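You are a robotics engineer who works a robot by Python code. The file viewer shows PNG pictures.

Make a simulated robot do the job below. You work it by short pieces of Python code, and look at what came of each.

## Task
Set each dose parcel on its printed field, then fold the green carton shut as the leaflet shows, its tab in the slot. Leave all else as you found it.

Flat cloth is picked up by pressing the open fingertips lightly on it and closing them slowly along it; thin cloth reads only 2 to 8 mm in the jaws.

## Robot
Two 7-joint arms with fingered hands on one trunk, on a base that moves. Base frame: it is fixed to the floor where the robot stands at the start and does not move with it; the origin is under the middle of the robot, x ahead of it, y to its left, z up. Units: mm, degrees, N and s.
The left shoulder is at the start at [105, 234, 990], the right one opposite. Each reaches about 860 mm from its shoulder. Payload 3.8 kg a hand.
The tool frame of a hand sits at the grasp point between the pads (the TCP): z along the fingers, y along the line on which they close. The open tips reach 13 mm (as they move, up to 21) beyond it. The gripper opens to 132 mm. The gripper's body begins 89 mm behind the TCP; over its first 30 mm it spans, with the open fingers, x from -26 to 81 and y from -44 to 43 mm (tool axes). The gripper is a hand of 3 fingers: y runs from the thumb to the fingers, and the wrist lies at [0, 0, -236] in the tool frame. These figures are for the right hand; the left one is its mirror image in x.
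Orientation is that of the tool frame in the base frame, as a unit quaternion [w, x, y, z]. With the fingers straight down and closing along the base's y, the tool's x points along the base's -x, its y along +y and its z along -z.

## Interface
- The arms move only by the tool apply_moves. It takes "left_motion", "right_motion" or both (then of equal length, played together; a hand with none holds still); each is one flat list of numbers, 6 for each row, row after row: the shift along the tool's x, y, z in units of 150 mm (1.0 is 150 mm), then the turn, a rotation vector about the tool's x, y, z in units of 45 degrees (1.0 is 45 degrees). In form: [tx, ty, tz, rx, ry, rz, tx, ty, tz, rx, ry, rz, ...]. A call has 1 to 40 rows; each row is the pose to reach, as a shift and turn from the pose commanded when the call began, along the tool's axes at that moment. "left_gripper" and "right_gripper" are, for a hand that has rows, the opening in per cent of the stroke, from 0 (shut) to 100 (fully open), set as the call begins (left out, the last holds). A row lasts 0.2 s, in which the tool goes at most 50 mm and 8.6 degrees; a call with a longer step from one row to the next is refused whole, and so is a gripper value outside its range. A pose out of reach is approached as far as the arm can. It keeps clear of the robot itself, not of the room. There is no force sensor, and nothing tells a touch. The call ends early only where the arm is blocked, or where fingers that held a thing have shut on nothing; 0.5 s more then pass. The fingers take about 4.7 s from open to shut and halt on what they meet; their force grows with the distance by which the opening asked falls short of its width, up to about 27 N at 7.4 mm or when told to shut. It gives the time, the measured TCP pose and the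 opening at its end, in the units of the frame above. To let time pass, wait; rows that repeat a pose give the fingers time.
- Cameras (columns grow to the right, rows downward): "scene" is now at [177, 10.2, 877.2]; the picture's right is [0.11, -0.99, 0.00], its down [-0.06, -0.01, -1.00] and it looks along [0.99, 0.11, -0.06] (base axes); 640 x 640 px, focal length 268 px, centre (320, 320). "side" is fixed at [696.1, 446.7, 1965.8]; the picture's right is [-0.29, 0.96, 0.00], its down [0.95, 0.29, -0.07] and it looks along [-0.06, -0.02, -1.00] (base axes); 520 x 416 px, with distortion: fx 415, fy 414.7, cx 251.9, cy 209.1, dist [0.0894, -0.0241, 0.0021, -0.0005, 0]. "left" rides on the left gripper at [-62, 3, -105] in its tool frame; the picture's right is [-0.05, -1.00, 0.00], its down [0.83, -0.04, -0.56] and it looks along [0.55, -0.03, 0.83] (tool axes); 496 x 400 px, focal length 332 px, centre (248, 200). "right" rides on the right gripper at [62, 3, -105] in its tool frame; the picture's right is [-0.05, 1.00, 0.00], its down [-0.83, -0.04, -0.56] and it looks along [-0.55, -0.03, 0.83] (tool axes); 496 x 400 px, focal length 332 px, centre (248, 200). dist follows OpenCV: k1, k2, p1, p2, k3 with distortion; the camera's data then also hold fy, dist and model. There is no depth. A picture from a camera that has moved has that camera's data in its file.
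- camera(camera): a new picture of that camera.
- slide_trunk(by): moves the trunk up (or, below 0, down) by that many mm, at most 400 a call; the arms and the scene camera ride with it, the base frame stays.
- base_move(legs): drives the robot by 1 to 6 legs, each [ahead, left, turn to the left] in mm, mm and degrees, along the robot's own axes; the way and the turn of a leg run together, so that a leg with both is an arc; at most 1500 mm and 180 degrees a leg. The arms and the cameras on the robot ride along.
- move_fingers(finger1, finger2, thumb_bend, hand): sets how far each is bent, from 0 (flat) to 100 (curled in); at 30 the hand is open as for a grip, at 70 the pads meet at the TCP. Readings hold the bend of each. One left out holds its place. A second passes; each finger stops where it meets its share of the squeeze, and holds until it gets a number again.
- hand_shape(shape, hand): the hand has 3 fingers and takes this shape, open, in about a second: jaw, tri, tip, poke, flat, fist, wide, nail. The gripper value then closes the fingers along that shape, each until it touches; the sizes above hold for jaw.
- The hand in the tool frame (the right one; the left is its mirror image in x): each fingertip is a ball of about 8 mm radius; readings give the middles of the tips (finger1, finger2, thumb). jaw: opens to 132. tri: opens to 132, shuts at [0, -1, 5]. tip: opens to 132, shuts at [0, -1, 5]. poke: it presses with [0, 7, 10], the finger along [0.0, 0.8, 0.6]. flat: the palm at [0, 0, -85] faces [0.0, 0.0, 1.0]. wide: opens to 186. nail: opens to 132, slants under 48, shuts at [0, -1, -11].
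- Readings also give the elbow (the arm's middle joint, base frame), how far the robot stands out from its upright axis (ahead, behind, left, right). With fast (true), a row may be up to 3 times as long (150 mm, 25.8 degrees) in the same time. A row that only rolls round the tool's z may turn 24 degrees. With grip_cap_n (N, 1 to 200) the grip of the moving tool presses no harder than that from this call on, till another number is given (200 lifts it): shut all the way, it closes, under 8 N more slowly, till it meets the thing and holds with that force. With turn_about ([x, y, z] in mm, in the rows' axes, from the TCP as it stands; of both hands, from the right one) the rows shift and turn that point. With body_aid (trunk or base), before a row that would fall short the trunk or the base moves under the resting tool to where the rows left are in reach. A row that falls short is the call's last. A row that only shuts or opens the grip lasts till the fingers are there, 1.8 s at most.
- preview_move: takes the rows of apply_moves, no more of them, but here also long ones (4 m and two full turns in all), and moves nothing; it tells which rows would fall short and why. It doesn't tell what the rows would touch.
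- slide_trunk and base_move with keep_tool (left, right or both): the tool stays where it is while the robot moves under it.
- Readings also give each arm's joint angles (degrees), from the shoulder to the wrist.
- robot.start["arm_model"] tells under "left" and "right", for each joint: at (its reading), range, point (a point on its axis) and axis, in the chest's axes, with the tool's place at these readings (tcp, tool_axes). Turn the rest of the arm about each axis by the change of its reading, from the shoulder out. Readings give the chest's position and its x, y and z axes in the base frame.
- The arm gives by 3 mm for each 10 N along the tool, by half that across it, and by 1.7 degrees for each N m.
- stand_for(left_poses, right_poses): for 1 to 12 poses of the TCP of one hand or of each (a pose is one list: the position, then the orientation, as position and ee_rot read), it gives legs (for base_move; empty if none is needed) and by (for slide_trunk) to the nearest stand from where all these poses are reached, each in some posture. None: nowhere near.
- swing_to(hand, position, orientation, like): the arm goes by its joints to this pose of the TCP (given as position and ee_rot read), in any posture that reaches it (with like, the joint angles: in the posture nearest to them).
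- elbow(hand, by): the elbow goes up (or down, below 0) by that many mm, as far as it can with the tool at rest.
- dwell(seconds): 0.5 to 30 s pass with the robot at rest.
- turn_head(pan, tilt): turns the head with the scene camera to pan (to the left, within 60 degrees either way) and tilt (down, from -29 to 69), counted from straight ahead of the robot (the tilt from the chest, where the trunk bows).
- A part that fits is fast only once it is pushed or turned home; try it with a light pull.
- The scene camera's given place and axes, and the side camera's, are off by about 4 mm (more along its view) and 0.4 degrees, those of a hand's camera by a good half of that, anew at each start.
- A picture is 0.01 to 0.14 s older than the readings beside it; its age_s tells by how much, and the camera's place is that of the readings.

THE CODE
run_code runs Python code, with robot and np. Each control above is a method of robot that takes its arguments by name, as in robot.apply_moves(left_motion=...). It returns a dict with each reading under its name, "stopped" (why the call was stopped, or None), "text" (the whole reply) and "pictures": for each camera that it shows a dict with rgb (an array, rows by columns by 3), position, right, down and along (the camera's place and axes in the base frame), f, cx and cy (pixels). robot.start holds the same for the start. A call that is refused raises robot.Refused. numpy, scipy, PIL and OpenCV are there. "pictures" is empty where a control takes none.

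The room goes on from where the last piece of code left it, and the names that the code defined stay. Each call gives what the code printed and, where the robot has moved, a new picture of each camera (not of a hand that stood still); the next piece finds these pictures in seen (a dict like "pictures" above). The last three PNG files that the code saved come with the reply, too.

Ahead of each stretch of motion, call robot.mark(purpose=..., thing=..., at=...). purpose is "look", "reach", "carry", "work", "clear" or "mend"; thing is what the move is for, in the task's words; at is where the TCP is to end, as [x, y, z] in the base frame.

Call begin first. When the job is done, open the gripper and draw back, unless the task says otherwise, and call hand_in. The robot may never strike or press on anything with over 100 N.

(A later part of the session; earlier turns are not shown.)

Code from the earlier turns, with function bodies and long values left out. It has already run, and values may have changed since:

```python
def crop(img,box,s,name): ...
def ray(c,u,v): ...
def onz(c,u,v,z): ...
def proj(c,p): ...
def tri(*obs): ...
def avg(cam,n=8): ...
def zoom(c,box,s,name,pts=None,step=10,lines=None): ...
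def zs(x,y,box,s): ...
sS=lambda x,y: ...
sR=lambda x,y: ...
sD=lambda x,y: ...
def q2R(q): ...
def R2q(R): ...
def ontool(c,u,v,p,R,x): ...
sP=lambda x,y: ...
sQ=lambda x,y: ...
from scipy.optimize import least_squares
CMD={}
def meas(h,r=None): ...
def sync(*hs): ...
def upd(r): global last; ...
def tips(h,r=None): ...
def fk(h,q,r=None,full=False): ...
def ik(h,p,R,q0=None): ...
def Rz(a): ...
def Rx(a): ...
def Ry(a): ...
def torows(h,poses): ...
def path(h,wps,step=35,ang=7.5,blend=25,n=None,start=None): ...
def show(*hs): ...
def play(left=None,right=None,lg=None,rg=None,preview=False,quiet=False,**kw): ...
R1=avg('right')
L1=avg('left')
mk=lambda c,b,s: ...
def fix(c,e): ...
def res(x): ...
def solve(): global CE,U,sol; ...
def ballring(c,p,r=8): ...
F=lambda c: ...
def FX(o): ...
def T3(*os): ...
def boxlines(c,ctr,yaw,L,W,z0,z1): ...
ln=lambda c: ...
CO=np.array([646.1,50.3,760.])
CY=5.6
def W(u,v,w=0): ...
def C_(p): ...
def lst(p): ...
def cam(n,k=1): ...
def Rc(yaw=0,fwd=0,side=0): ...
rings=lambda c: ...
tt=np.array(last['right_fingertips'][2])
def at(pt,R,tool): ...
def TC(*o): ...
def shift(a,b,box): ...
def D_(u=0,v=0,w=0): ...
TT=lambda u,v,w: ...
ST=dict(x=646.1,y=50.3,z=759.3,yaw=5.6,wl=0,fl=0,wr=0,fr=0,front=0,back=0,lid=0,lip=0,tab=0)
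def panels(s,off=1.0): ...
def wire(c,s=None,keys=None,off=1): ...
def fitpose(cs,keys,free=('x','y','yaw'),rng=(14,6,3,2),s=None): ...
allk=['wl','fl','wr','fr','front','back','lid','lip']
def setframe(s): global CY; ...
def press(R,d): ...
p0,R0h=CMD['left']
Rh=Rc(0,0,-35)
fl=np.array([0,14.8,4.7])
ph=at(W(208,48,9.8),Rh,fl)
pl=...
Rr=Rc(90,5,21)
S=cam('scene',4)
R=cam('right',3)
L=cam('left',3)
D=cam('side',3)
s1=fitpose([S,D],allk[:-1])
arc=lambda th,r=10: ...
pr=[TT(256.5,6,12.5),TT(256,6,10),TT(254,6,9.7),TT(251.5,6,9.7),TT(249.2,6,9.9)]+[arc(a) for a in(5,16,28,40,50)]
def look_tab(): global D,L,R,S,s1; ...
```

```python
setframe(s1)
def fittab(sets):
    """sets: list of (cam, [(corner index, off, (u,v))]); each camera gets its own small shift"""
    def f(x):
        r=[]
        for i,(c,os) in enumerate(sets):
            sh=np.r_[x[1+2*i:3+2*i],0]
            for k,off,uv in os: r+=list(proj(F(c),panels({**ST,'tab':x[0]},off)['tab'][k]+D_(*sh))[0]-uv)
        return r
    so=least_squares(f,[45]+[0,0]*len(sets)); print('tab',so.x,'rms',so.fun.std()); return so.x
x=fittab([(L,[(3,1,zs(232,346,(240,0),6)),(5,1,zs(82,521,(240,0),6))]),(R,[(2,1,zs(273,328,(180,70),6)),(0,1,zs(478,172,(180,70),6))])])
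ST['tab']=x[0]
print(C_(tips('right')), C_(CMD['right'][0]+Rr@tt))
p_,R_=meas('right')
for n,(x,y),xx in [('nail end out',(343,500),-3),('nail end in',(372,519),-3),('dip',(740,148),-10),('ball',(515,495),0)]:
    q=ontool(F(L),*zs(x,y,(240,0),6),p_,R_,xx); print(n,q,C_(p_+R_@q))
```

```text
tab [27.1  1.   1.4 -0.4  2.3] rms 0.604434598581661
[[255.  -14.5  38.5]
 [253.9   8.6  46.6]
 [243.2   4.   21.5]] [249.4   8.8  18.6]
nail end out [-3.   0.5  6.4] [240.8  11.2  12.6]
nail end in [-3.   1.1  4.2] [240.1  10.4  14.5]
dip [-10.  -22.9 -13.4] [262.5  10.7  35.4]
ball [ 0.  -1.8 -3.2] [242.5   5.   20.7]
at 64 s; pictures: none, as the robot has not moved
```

```python
tt=np.array([0,-2.2,-3.8])
Tm=lambda u,w,v=2:TT(u+1,v+2.3,w)
pr=[Tm(250,21.5),Tm(257,19.5),Tm(259,14),Tm(257.5,11.8),Tm(254.5,11.8),Tm(251.5,14.5),Tm(248.8,16.3),Tm(245.7,17),Tm(242.8,16.8),Tm(240.3,15.3)]
robot.mark(purpose='work',thing="green carton's tab",at=lst(pr[-1][0]))
play(right=pr)
look_tab()
```

```text
right pos [873.4  70.5 772.6] err [ 2.2 -3.1  1.7] rot err [-0.1 -0.3 -0.3] gap 13.6 bend [89.0, 89.0, 69.0] 
   tips [[11.6, -17.8, -24.5], [-11.5, -17.1, -26.0], [-0.7, -6.7, -1.8]] q [116.0, 34.3, -64.4, 52.0, 92.0, -76.3, -134.5]
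L [220.   46.6   8.3] R [248.1   2.5  15.8]
{'x': 626.05, 'y': 81.68, 'yaw': -3.67} n [205, 220] rms 0.73
at 67 s; pictures: scene, right, side, a.png, b.png, c.png
```

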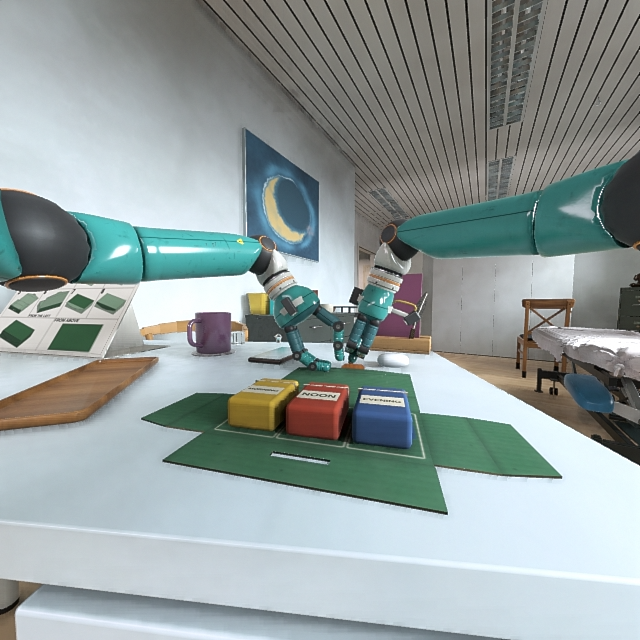

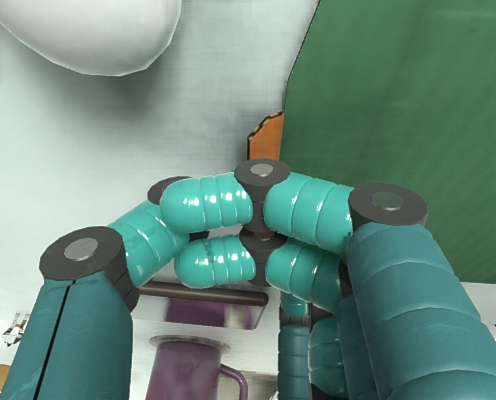

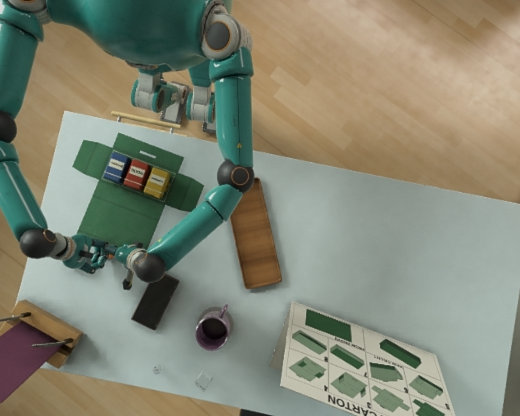

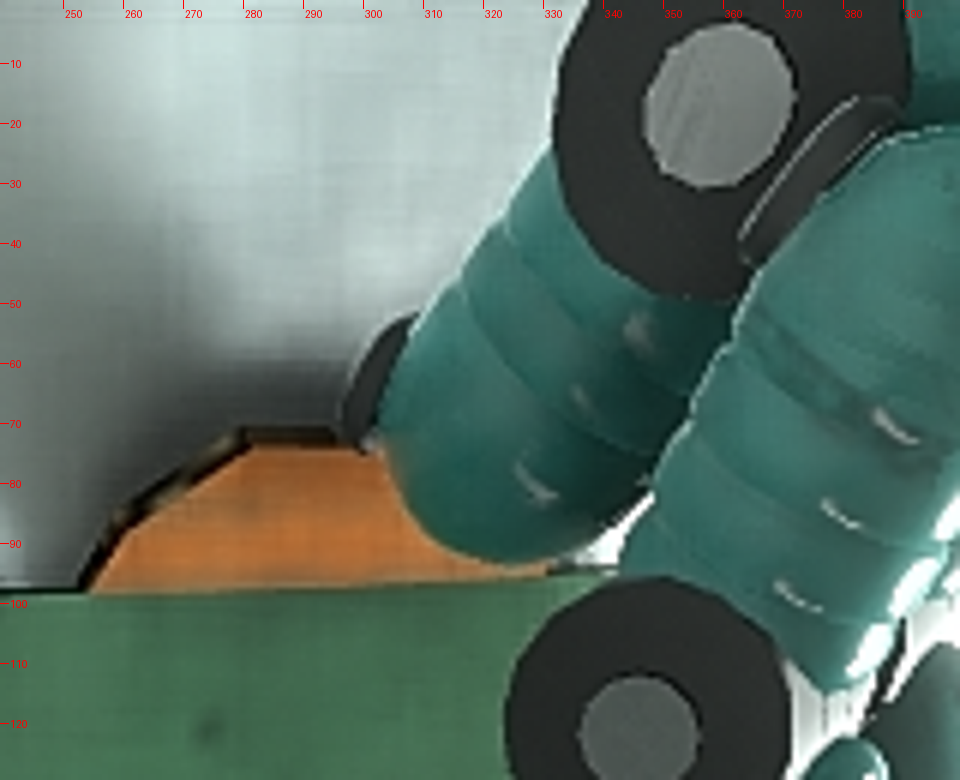

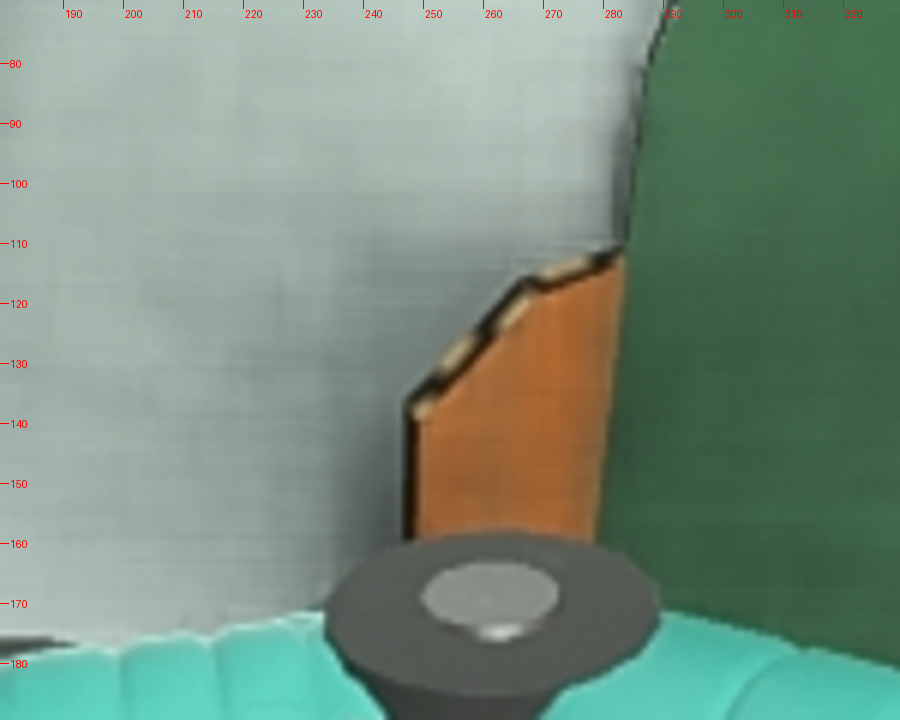

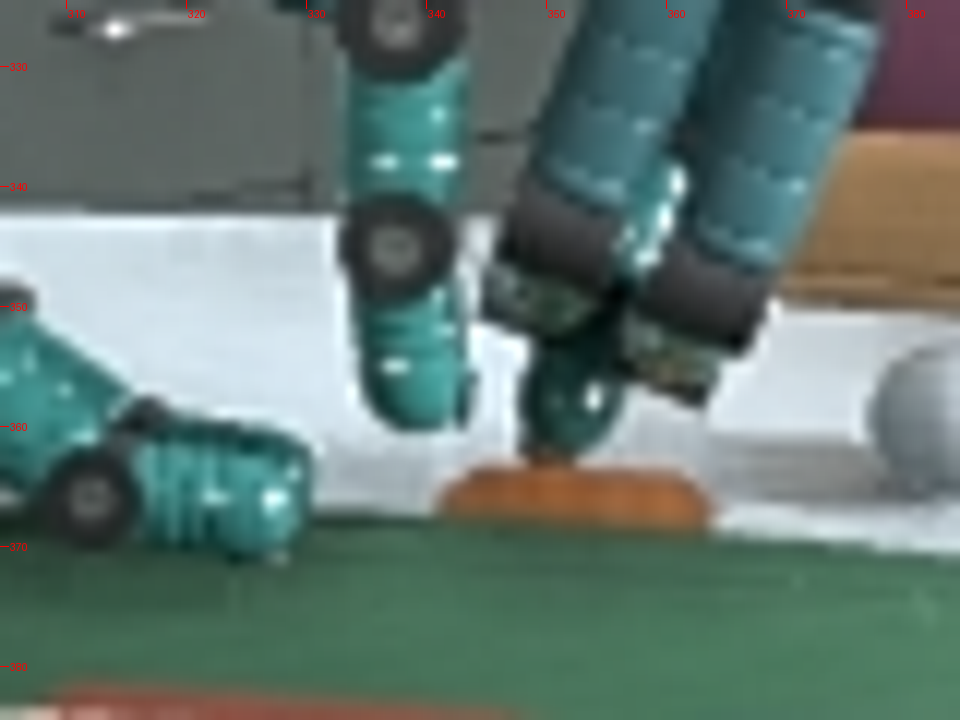

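```python
setframe({k:s1[k] for k in('x','y','z','yaw')})
x=fittab([(L,[(3,1,zs(252,448,(240,0),6)),(5,1,zs(88,596,(240,0),6))]),(R,[(2,1,zs(418,424,(180,70),6)),(0,1,zs(624,259,(180,70),6))])])
ST['tab']=x[0]; print(C_(tips('right'))[2])
tt=np.array([0,-6.8,-1.0]); print(C_(CMD['right'][0]+Rr@tt))
hu=237+x[3]
tipc=lambda th:np.array([hu+13*np.cos(np.radians(th)),1+13*np.sin(np.radians(th))])
pts=[(hu+18,16.5),(hu+22,13.5),(hu+22,10.7),(hu+19.3,10.7)]+[tuple(tipc(a)+o) for a,o in[(42,(7.4,2.6)),(55,(7.6,2.3)),(70,(7.9,1.5)),(85,(8.2,0.3)),(100,(8.6,-0.3))]]
print(np.array(pts))
pr=[Tm(u,w,3) for u,w in pts]
robot.mark(purpose='work',thing="green carton's tab",at=lst(pr[-1][0]))
play(right=pr)
look_tab()
```

```text
tab [33.4  1.1  1.7 -1.3  0.4] rms 0.5691411482321476
[254.1   5.1  15.8]
[251.9   7.7  13.1]
[[253.7  16.5]
 [257.7  13.5]
 [257.7  10.7]
 [255.   10.7]
 [252.7  12.3]
 [250.7  13.9]
 [248.   14.7]
 [245.   14.3]
 [242.   13.5]]
right pos [861.9  69.7 771.5] err [-0.3 -2.1  0.2] rot err [-0.  -0.1 -0.1] gap 11.7 bend [89.0, 89.0, 69.0] 
   tips [[11.3, -16.2, -25.7], [-11.8, -16.1, -25.6], [0.1, -2.4, -6.0]] q [115.9, 36.5, -66.1, 56.7, 93.3, -75.5, -131.8]
L [224.3  48.    7.6] R [238.2   1.   17.9]
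{'x': 625.98, 'y': 81.77, 'yaw': -3.69} n [210, 218] rms 0.72
at 70 s; pictures: scene, right, side, a.png, b.png, c.png
```

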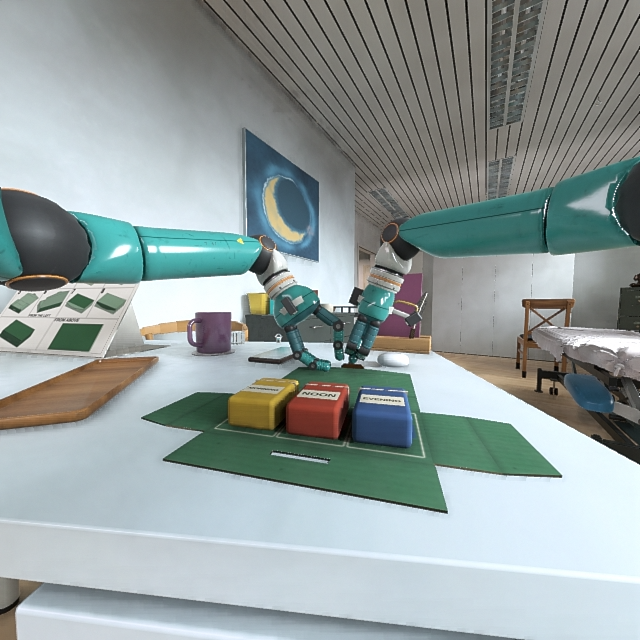

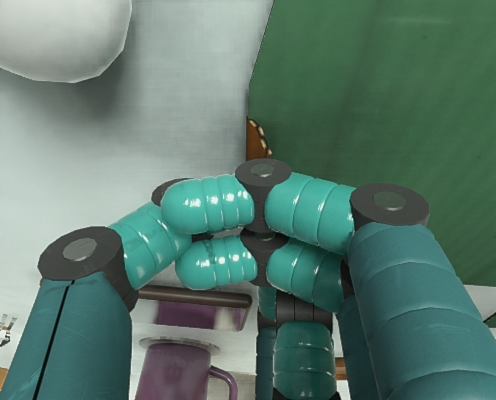

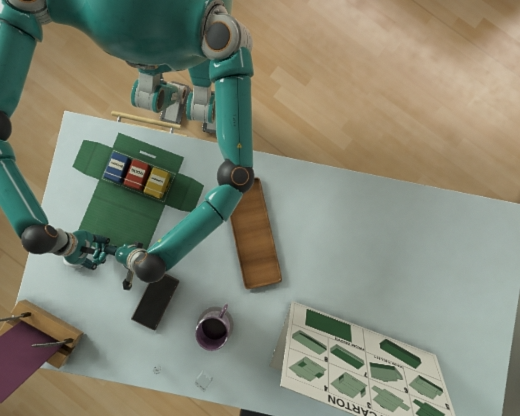

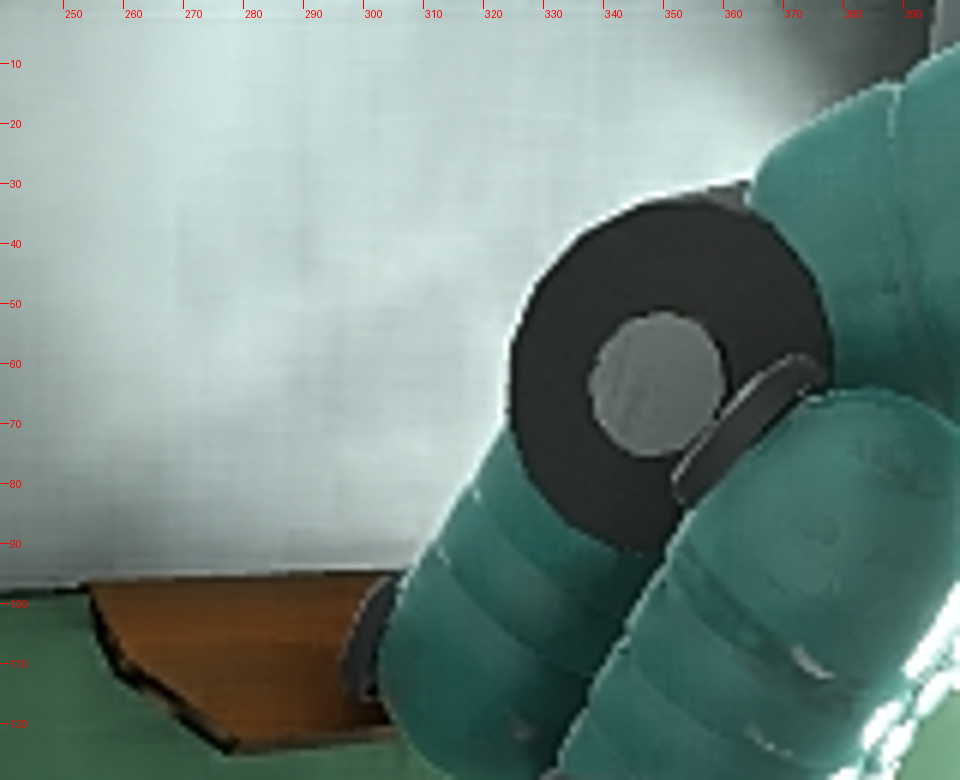

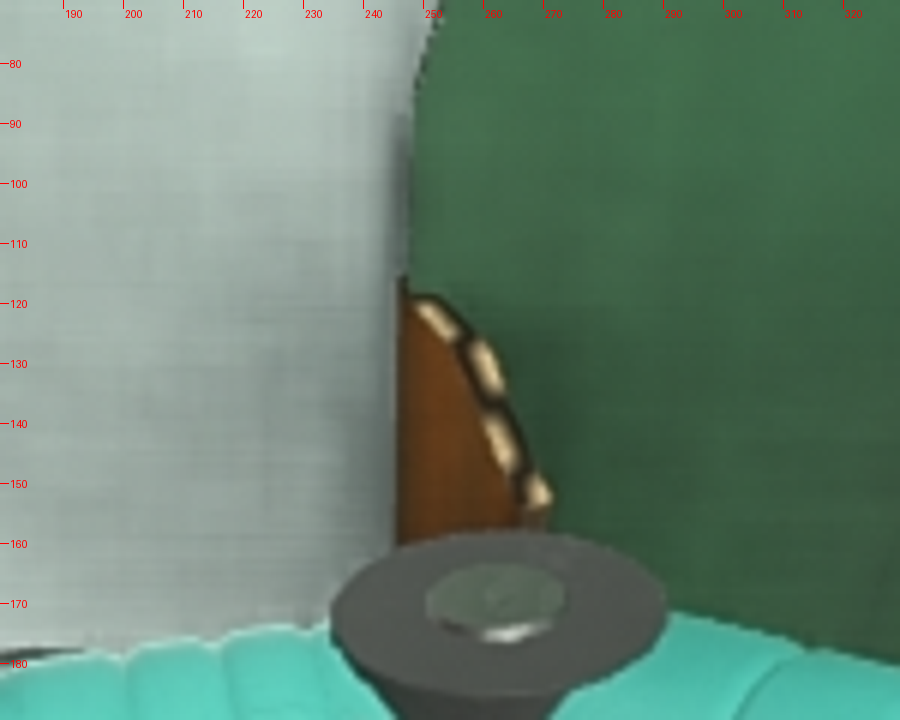

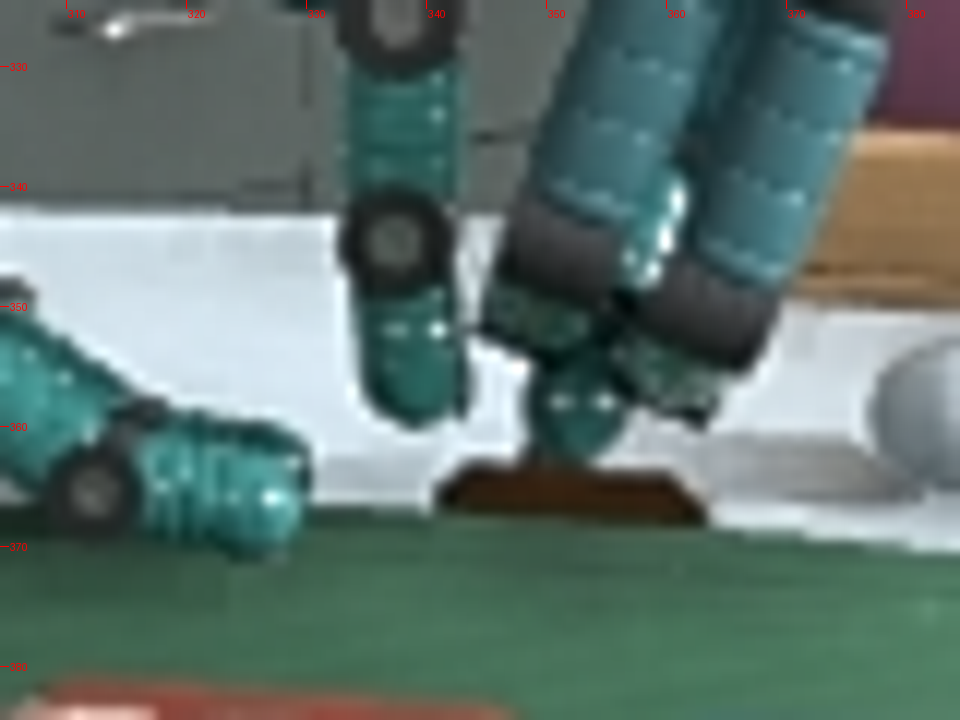

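```python
x=fittab([(L,[(3,-1,zs(236,741,(240,0),6)),(5,-1,zs(92,583,(240,0),6))]),(R,[(2,-1,zs(520,505,(180,70),6)),(0,-1,zs(398,298,(180,70),6))])])
pr=[Tm(hu+10,14.5,3),Tm(hu+18,18,3),Tm(hu+22,24,3)]
robot.mark(purpose='clear',thing="green carton's tab",at=lst(pr[-1][0]))
play(right=pr)
look_tab()
```

```text
tab [127.8   0.9   1.5  -1.1   2.4] rms 1.0707056348839843
right pos [876.   68.1 781.7] err [-1.8 -2.7 -0.1] rot err [-0.   0.1 -0.1] gap 12.8 bend [89.0, 89.0, 69.0] 
   tips [[12.2, -16.7, -25.7], [-12.7, -17.2, -25.0], [-0.6, -5.8, -3.6]] q [117.6, 34.0, -65.4, 49.5, 94.0, -77.1, -136.1]
L [223.4  46.    6.7] R [255.8   2.1  26.4]
{'x': 626.13, 'y': 81.74, 'yaw': -3.68} n [209, 219] rms 0.73
at 71 s; pictures: scene, right, side, a.png, b.png, c.png
```

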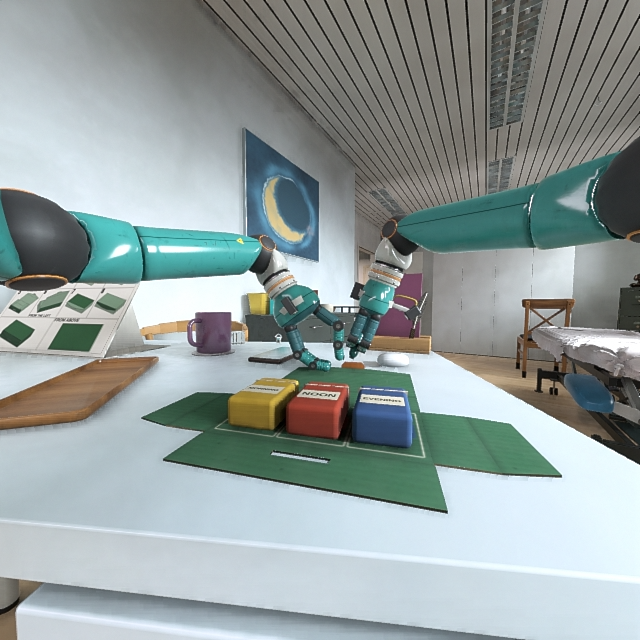

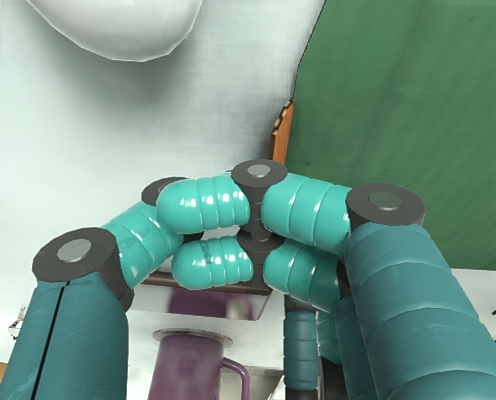

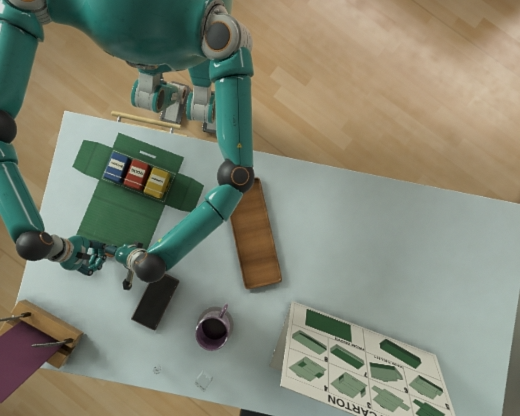

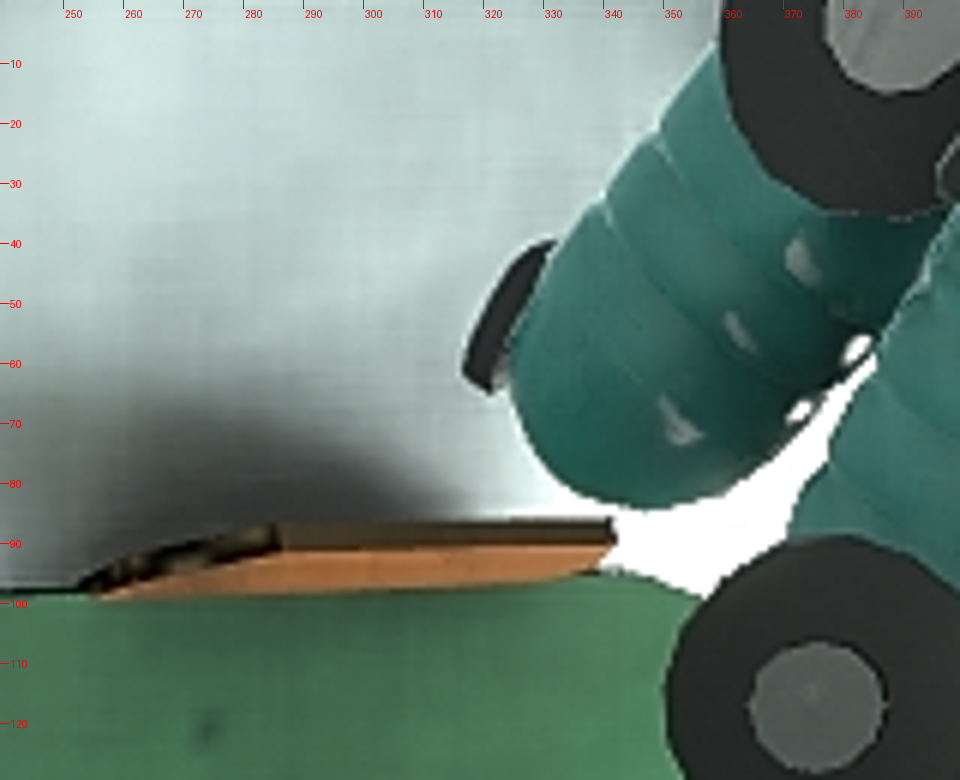

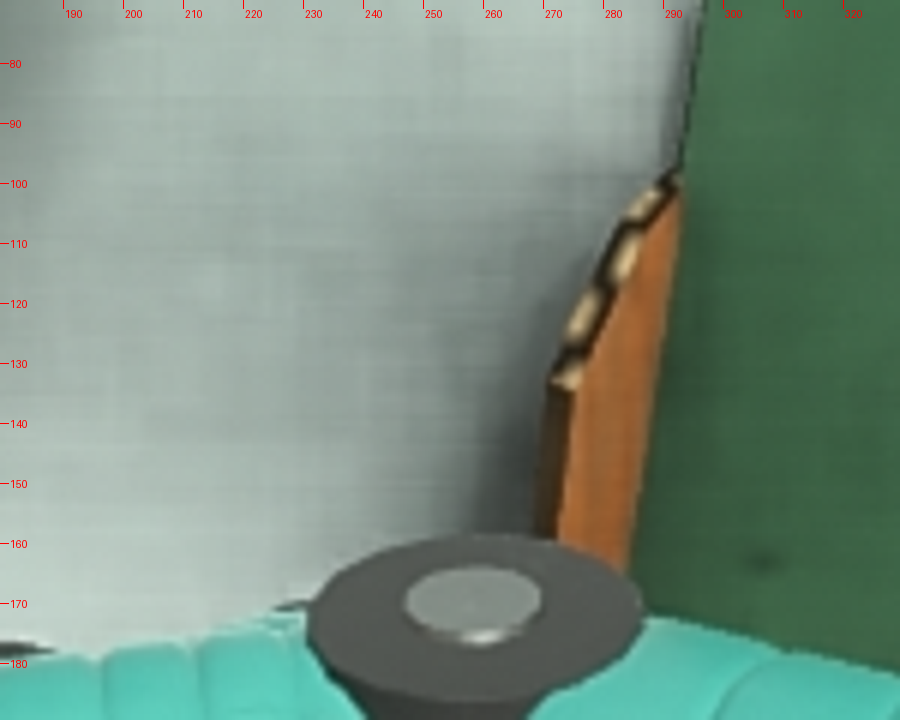

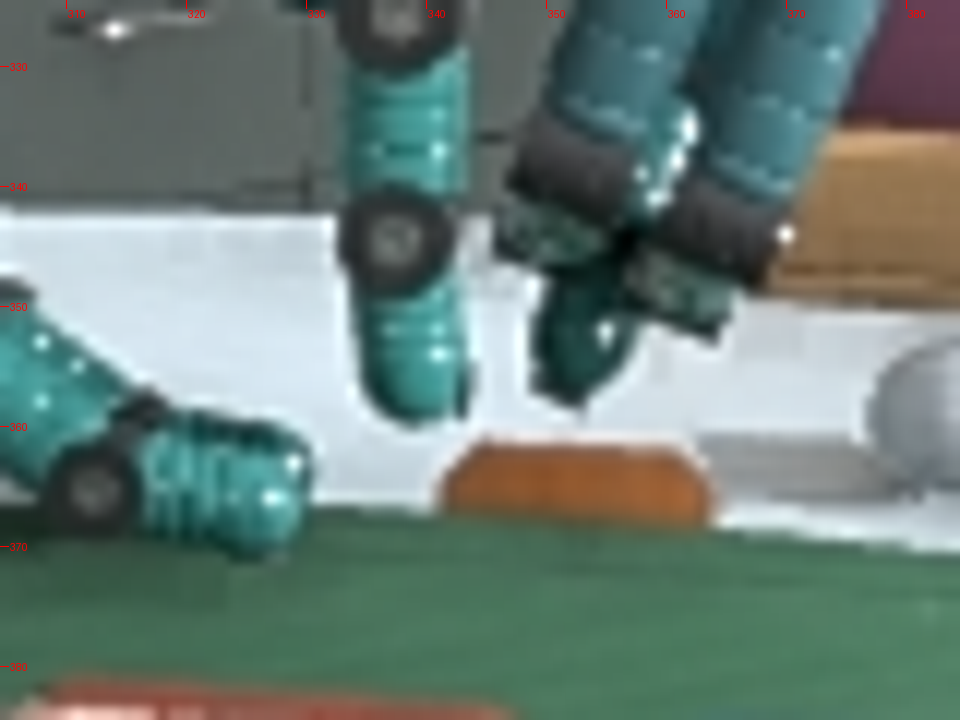

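```python
x=fittab([(L,[(3,1,zs(283,551,(240,0),6)),(2,1,zs(616,544,(240,0),6)),(5,1,zs(93,600,(240,0),6))]),(R,[(2,1,zs(574,391,(180,70),6)),(0,1,zs(684,182,(180,70),6))])])
```

```text
tab [63.  -0.6  1.8  0.1  2.5] rms 0.8497601019584486
at 71 s; pictures: none, as the robot has not moved
```

```python
pr=[Tm(hu+19,17,2.5),Tm(hu+14,14.3,2.5),Tm(hu+7,13.8,2.5),Tm(hu+2.5,12.2,2.5),Tm(hu+0.5,10.0,2.5)]
robot.mark(purpose='work',thing="green carton's tab",at=lst(pr[-1][0]))
r=play(right=pr); print(r['time_s'])
look_tab(); zoom(L,(240,40,400,170),6,'a.png')
```

```text
right pos [856.9  69.8 769.3] err [ 0.6 -1.9  1.5] rot err [-0.1 -0.2 -0.1] gap 12.3 bend [90.0, 90.0, 69.0] 
   tips [[11.6, -16.9, -25.8], [-11.7, -16.6, -24.8], [0.6, -4.7, -4.4]] q [115.0, 37.3, -65.5, 59.3, 92.3, -75.3, -130.2]
72.3
L [224.2  47.3   7.8] R [235.6   1.1  14.3]
{'x': 625.96, 'y': 81.91, 'yaw': -3.72} n [208, 215] rms 0.71
at 73 s; pictures: scene, right, side, b.png, c.png, a.png
```

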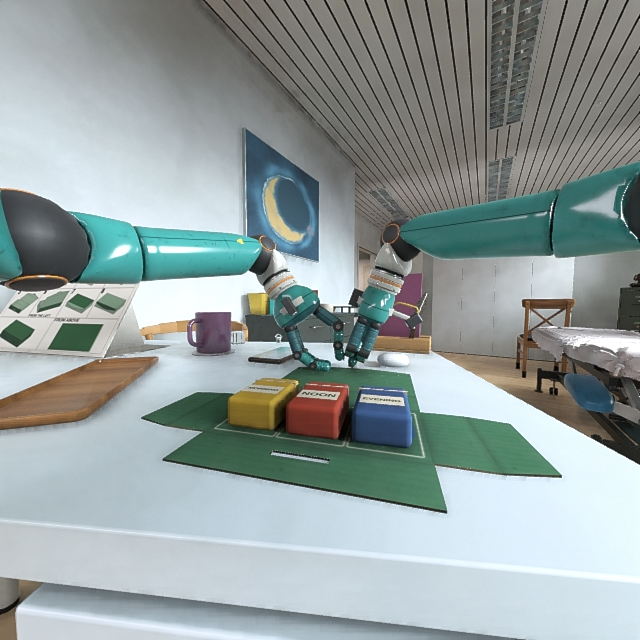

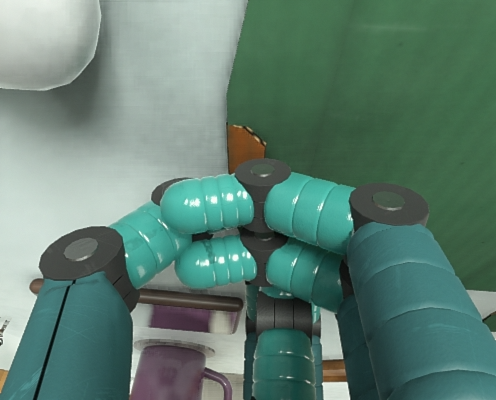

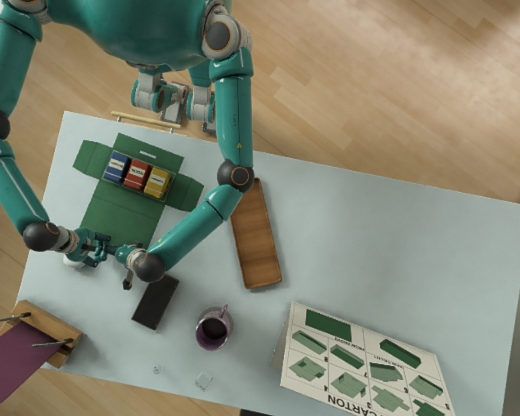

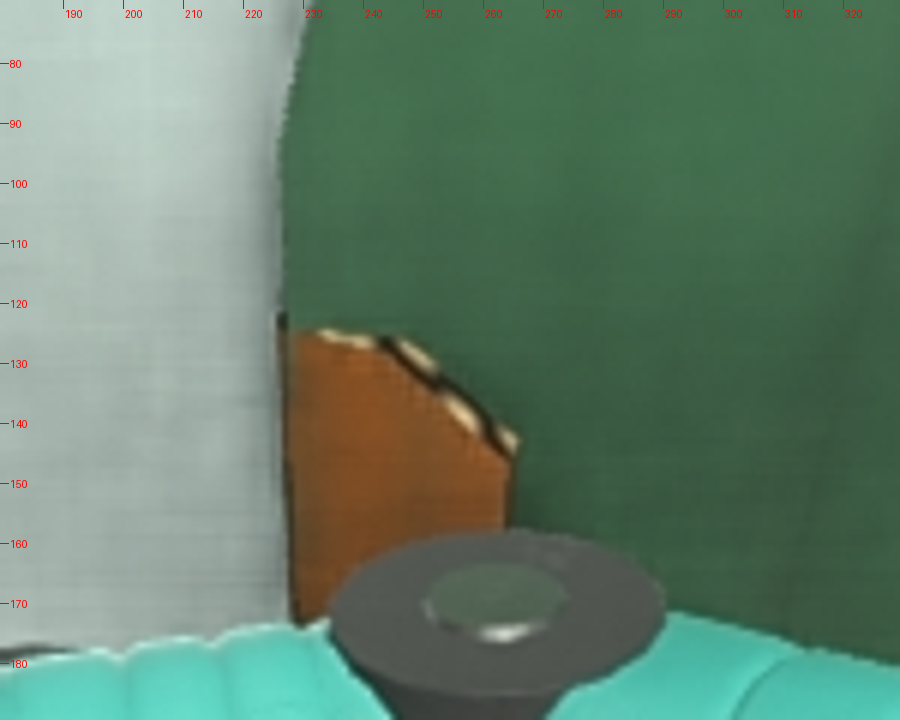

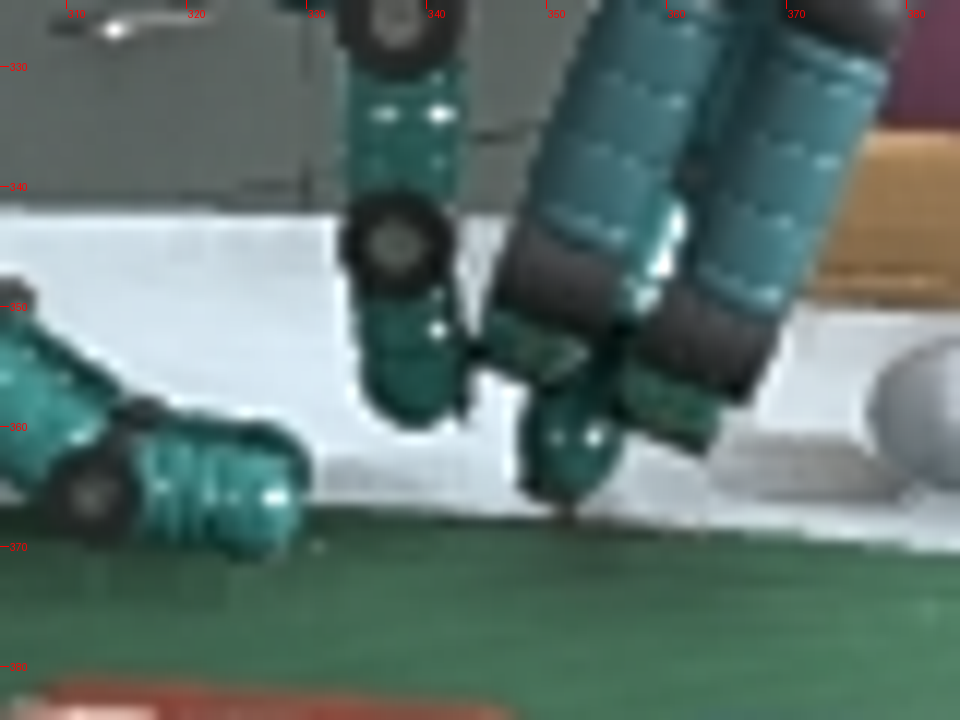

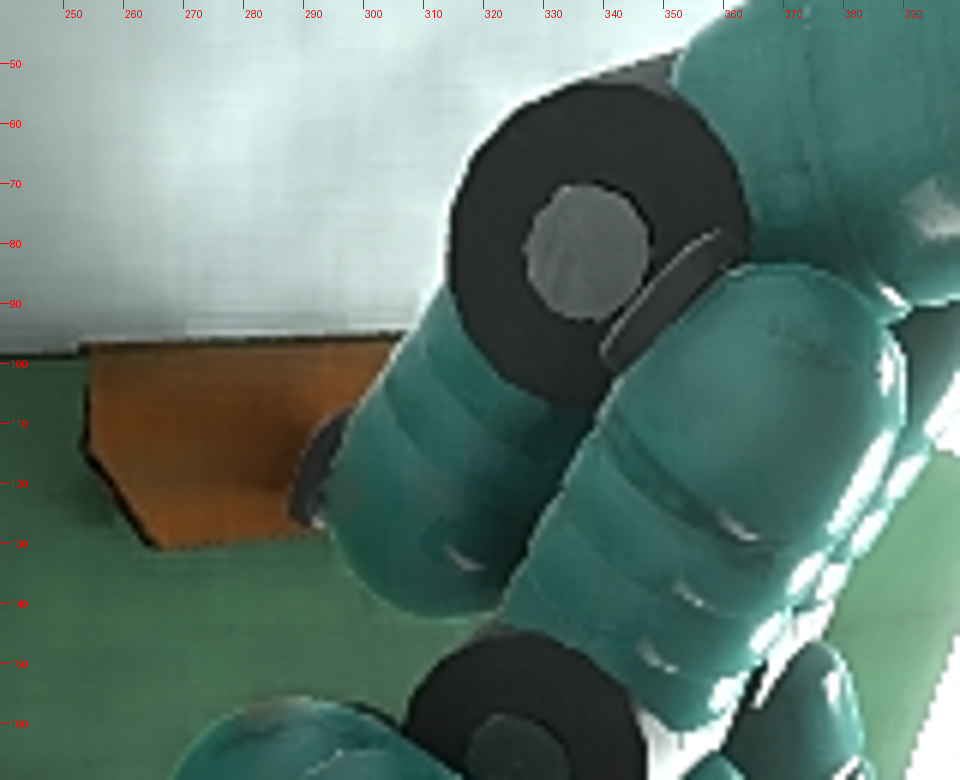

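```python
x=fittab([(L,[(3,-1,zs(163,548,(240,40),6)),(5,-1,zs(92,352,(240,40),6))]),(R,[(2,-1,zs(508,458,(180,70),6)),(0,-1,zs(287,333,(180,70),6))])])
pr=[Tm(hu+4,13,2.5),Tm(hu+11,15,2.5),Tm(hu+18,19,1),Tm(hu+21,26,-1)]
robot.mark(purpose='clear',thing="green carton's tab",at=lst(pr[-1][0]))
r=play(right=pr); print(r['time_s'])
look_tab()
```

```text
tab [168.9   0.9   1.5  -1.1   0.9] rms 0.41521059965118856
right pos [874.   62.8 784.2] err [-2.6 -4.   0.4] rot err [-0.1  0.1 -0. ] gap 13.3 bend [89.0, 89.0, 69.0] 
   tips [[12.5, -16.8, -25.4], [-12.6, -16.8, -24.8], [-1.0, -6.7, -2.1]] q [117.2, 34.9, -64.4, 50.9, 93.3, -77.7, -135.6]
73.9
L [224.3  47.6   8.2] R [255.1  -2.4  27.7]
{'x': 626.21, 'y': 81.85, 'yaw': -3.71} n [207, 219] rms 0.71
at 74 s; pictures: scene, right, side, a.png, b.png, c.png
```

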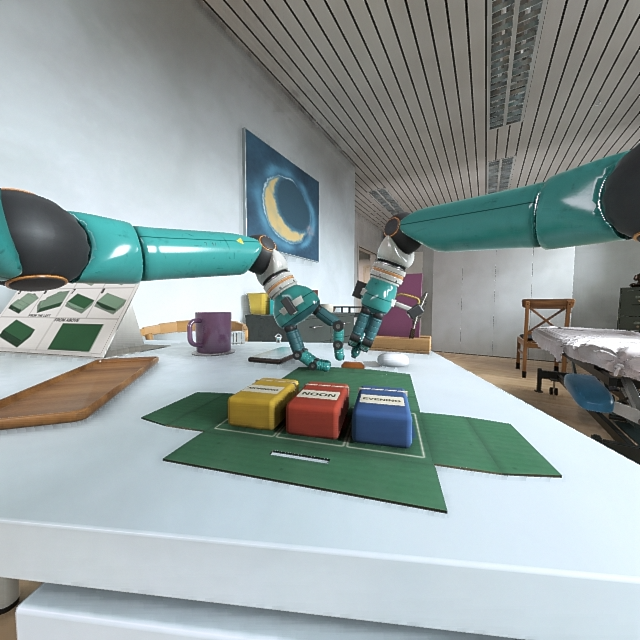

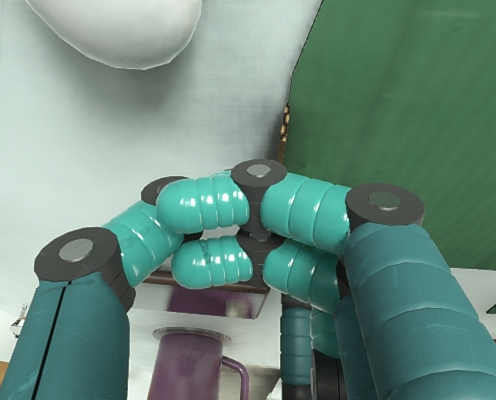

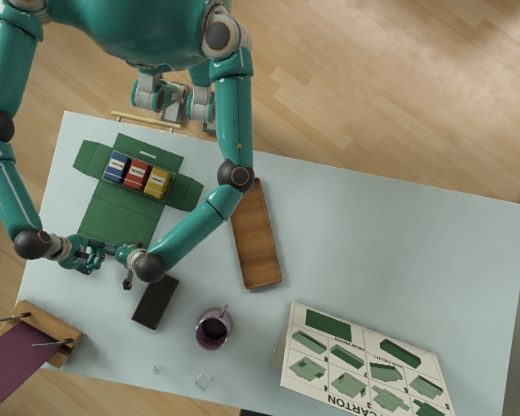

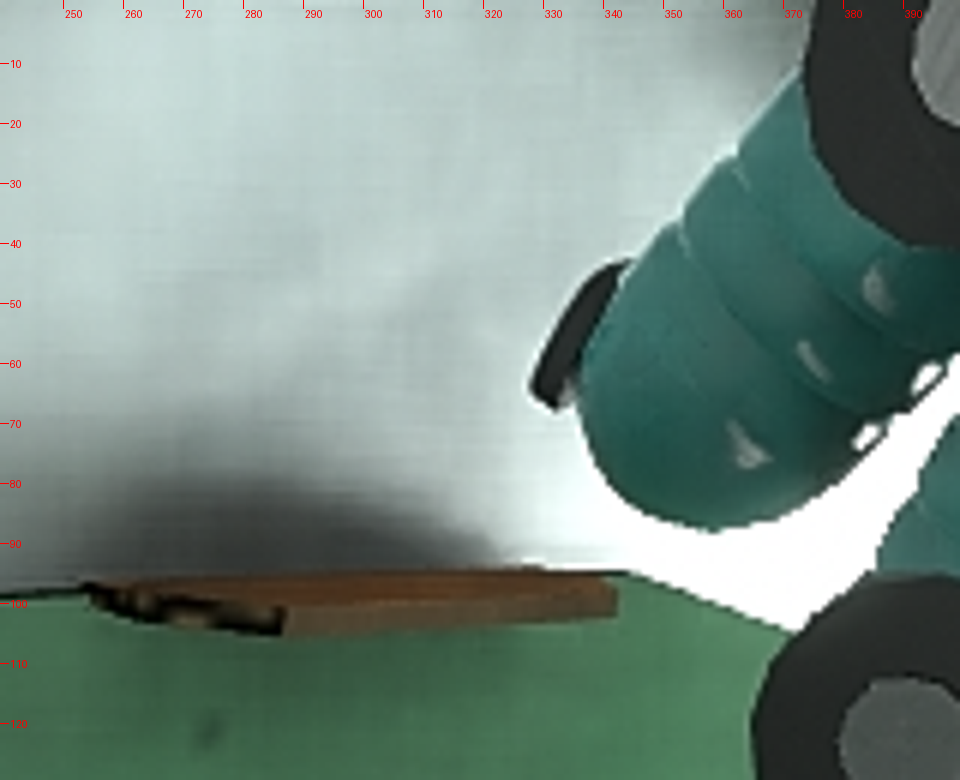

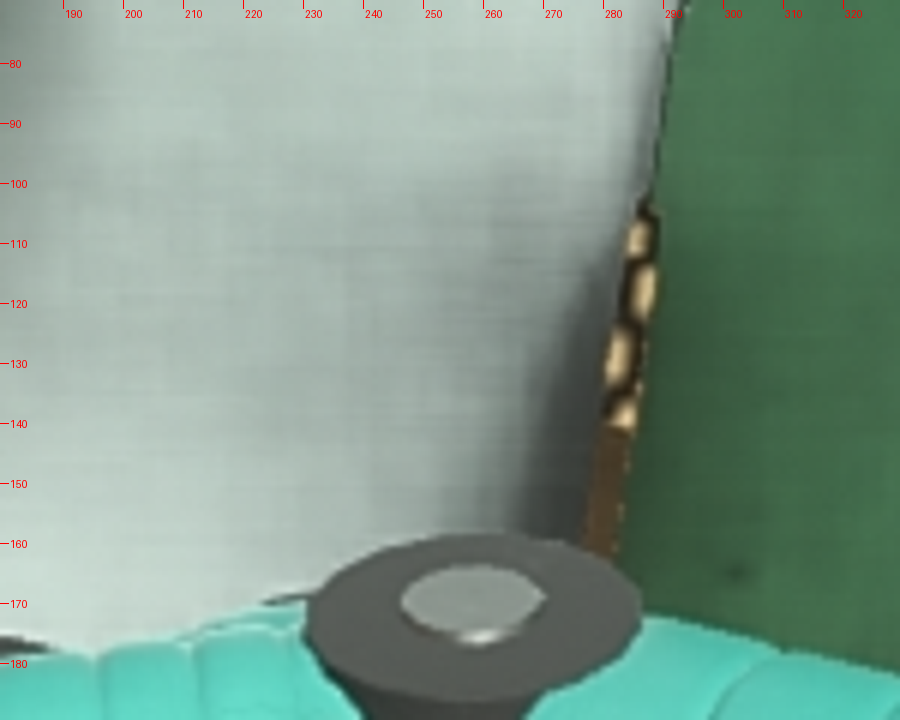

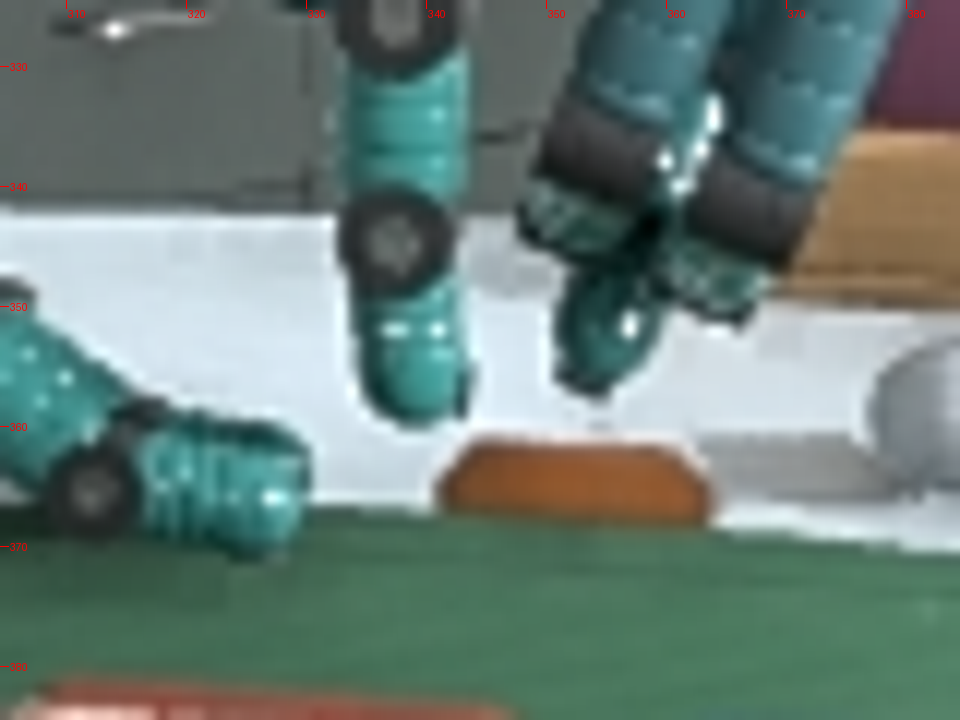

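```python
x=fittab([(L,[(3,-1,zs(285,609,(240,0),6)),(3,1,zs(283,636,(240,0),6)),(2,1,zs(618,615,(240,0),6)),(5,-1,zs(92,585,(240,0),6))]),(R,[(2,-1,zs(603,428,(180,70),6)),(0,-1,zs(637,196,(180,70),6))])])
ST['tab']=x[0]; setframe({k:s1[k] for k in('x','y','z','yaw')})
zoom(S,(200,360,460,520),5,'a.png',lines=sum([boxlines(S,W(0,v),CY,75,47,761.3,791) for v in(62.5,0,-62)],[])+wire(S))
zoom(D,(60,115,220,275),6,'b.png',lines=sum([boxlines(D,W(0,v),CY,75,47,790,791) for v in(62.5,0,-62)],[]))
E1,E2,E3=onz(F(L1),100,254.5,759.3),onz(F(L1),420,264.5,759.3),onz(F(R1),197,0,759.3)
print(C_(E1),C_(E2),C_(E3),C_(onz(F(R1),240,370,759.3)),'tray',C_([580.5,324.6,772]))
```

```text
tab [82.5  0.5  1.7 -0.3  1.3] rms 0.7307227716724872
[-197.6  317.     0. ] [-136.   -68.3    0. ] [ -58.2 -260.4    0. ] [ 462.5 -181.     0. ] tray [-61.3 239.3  12.7]
at 74 s; pictures: a.png, b.png
```

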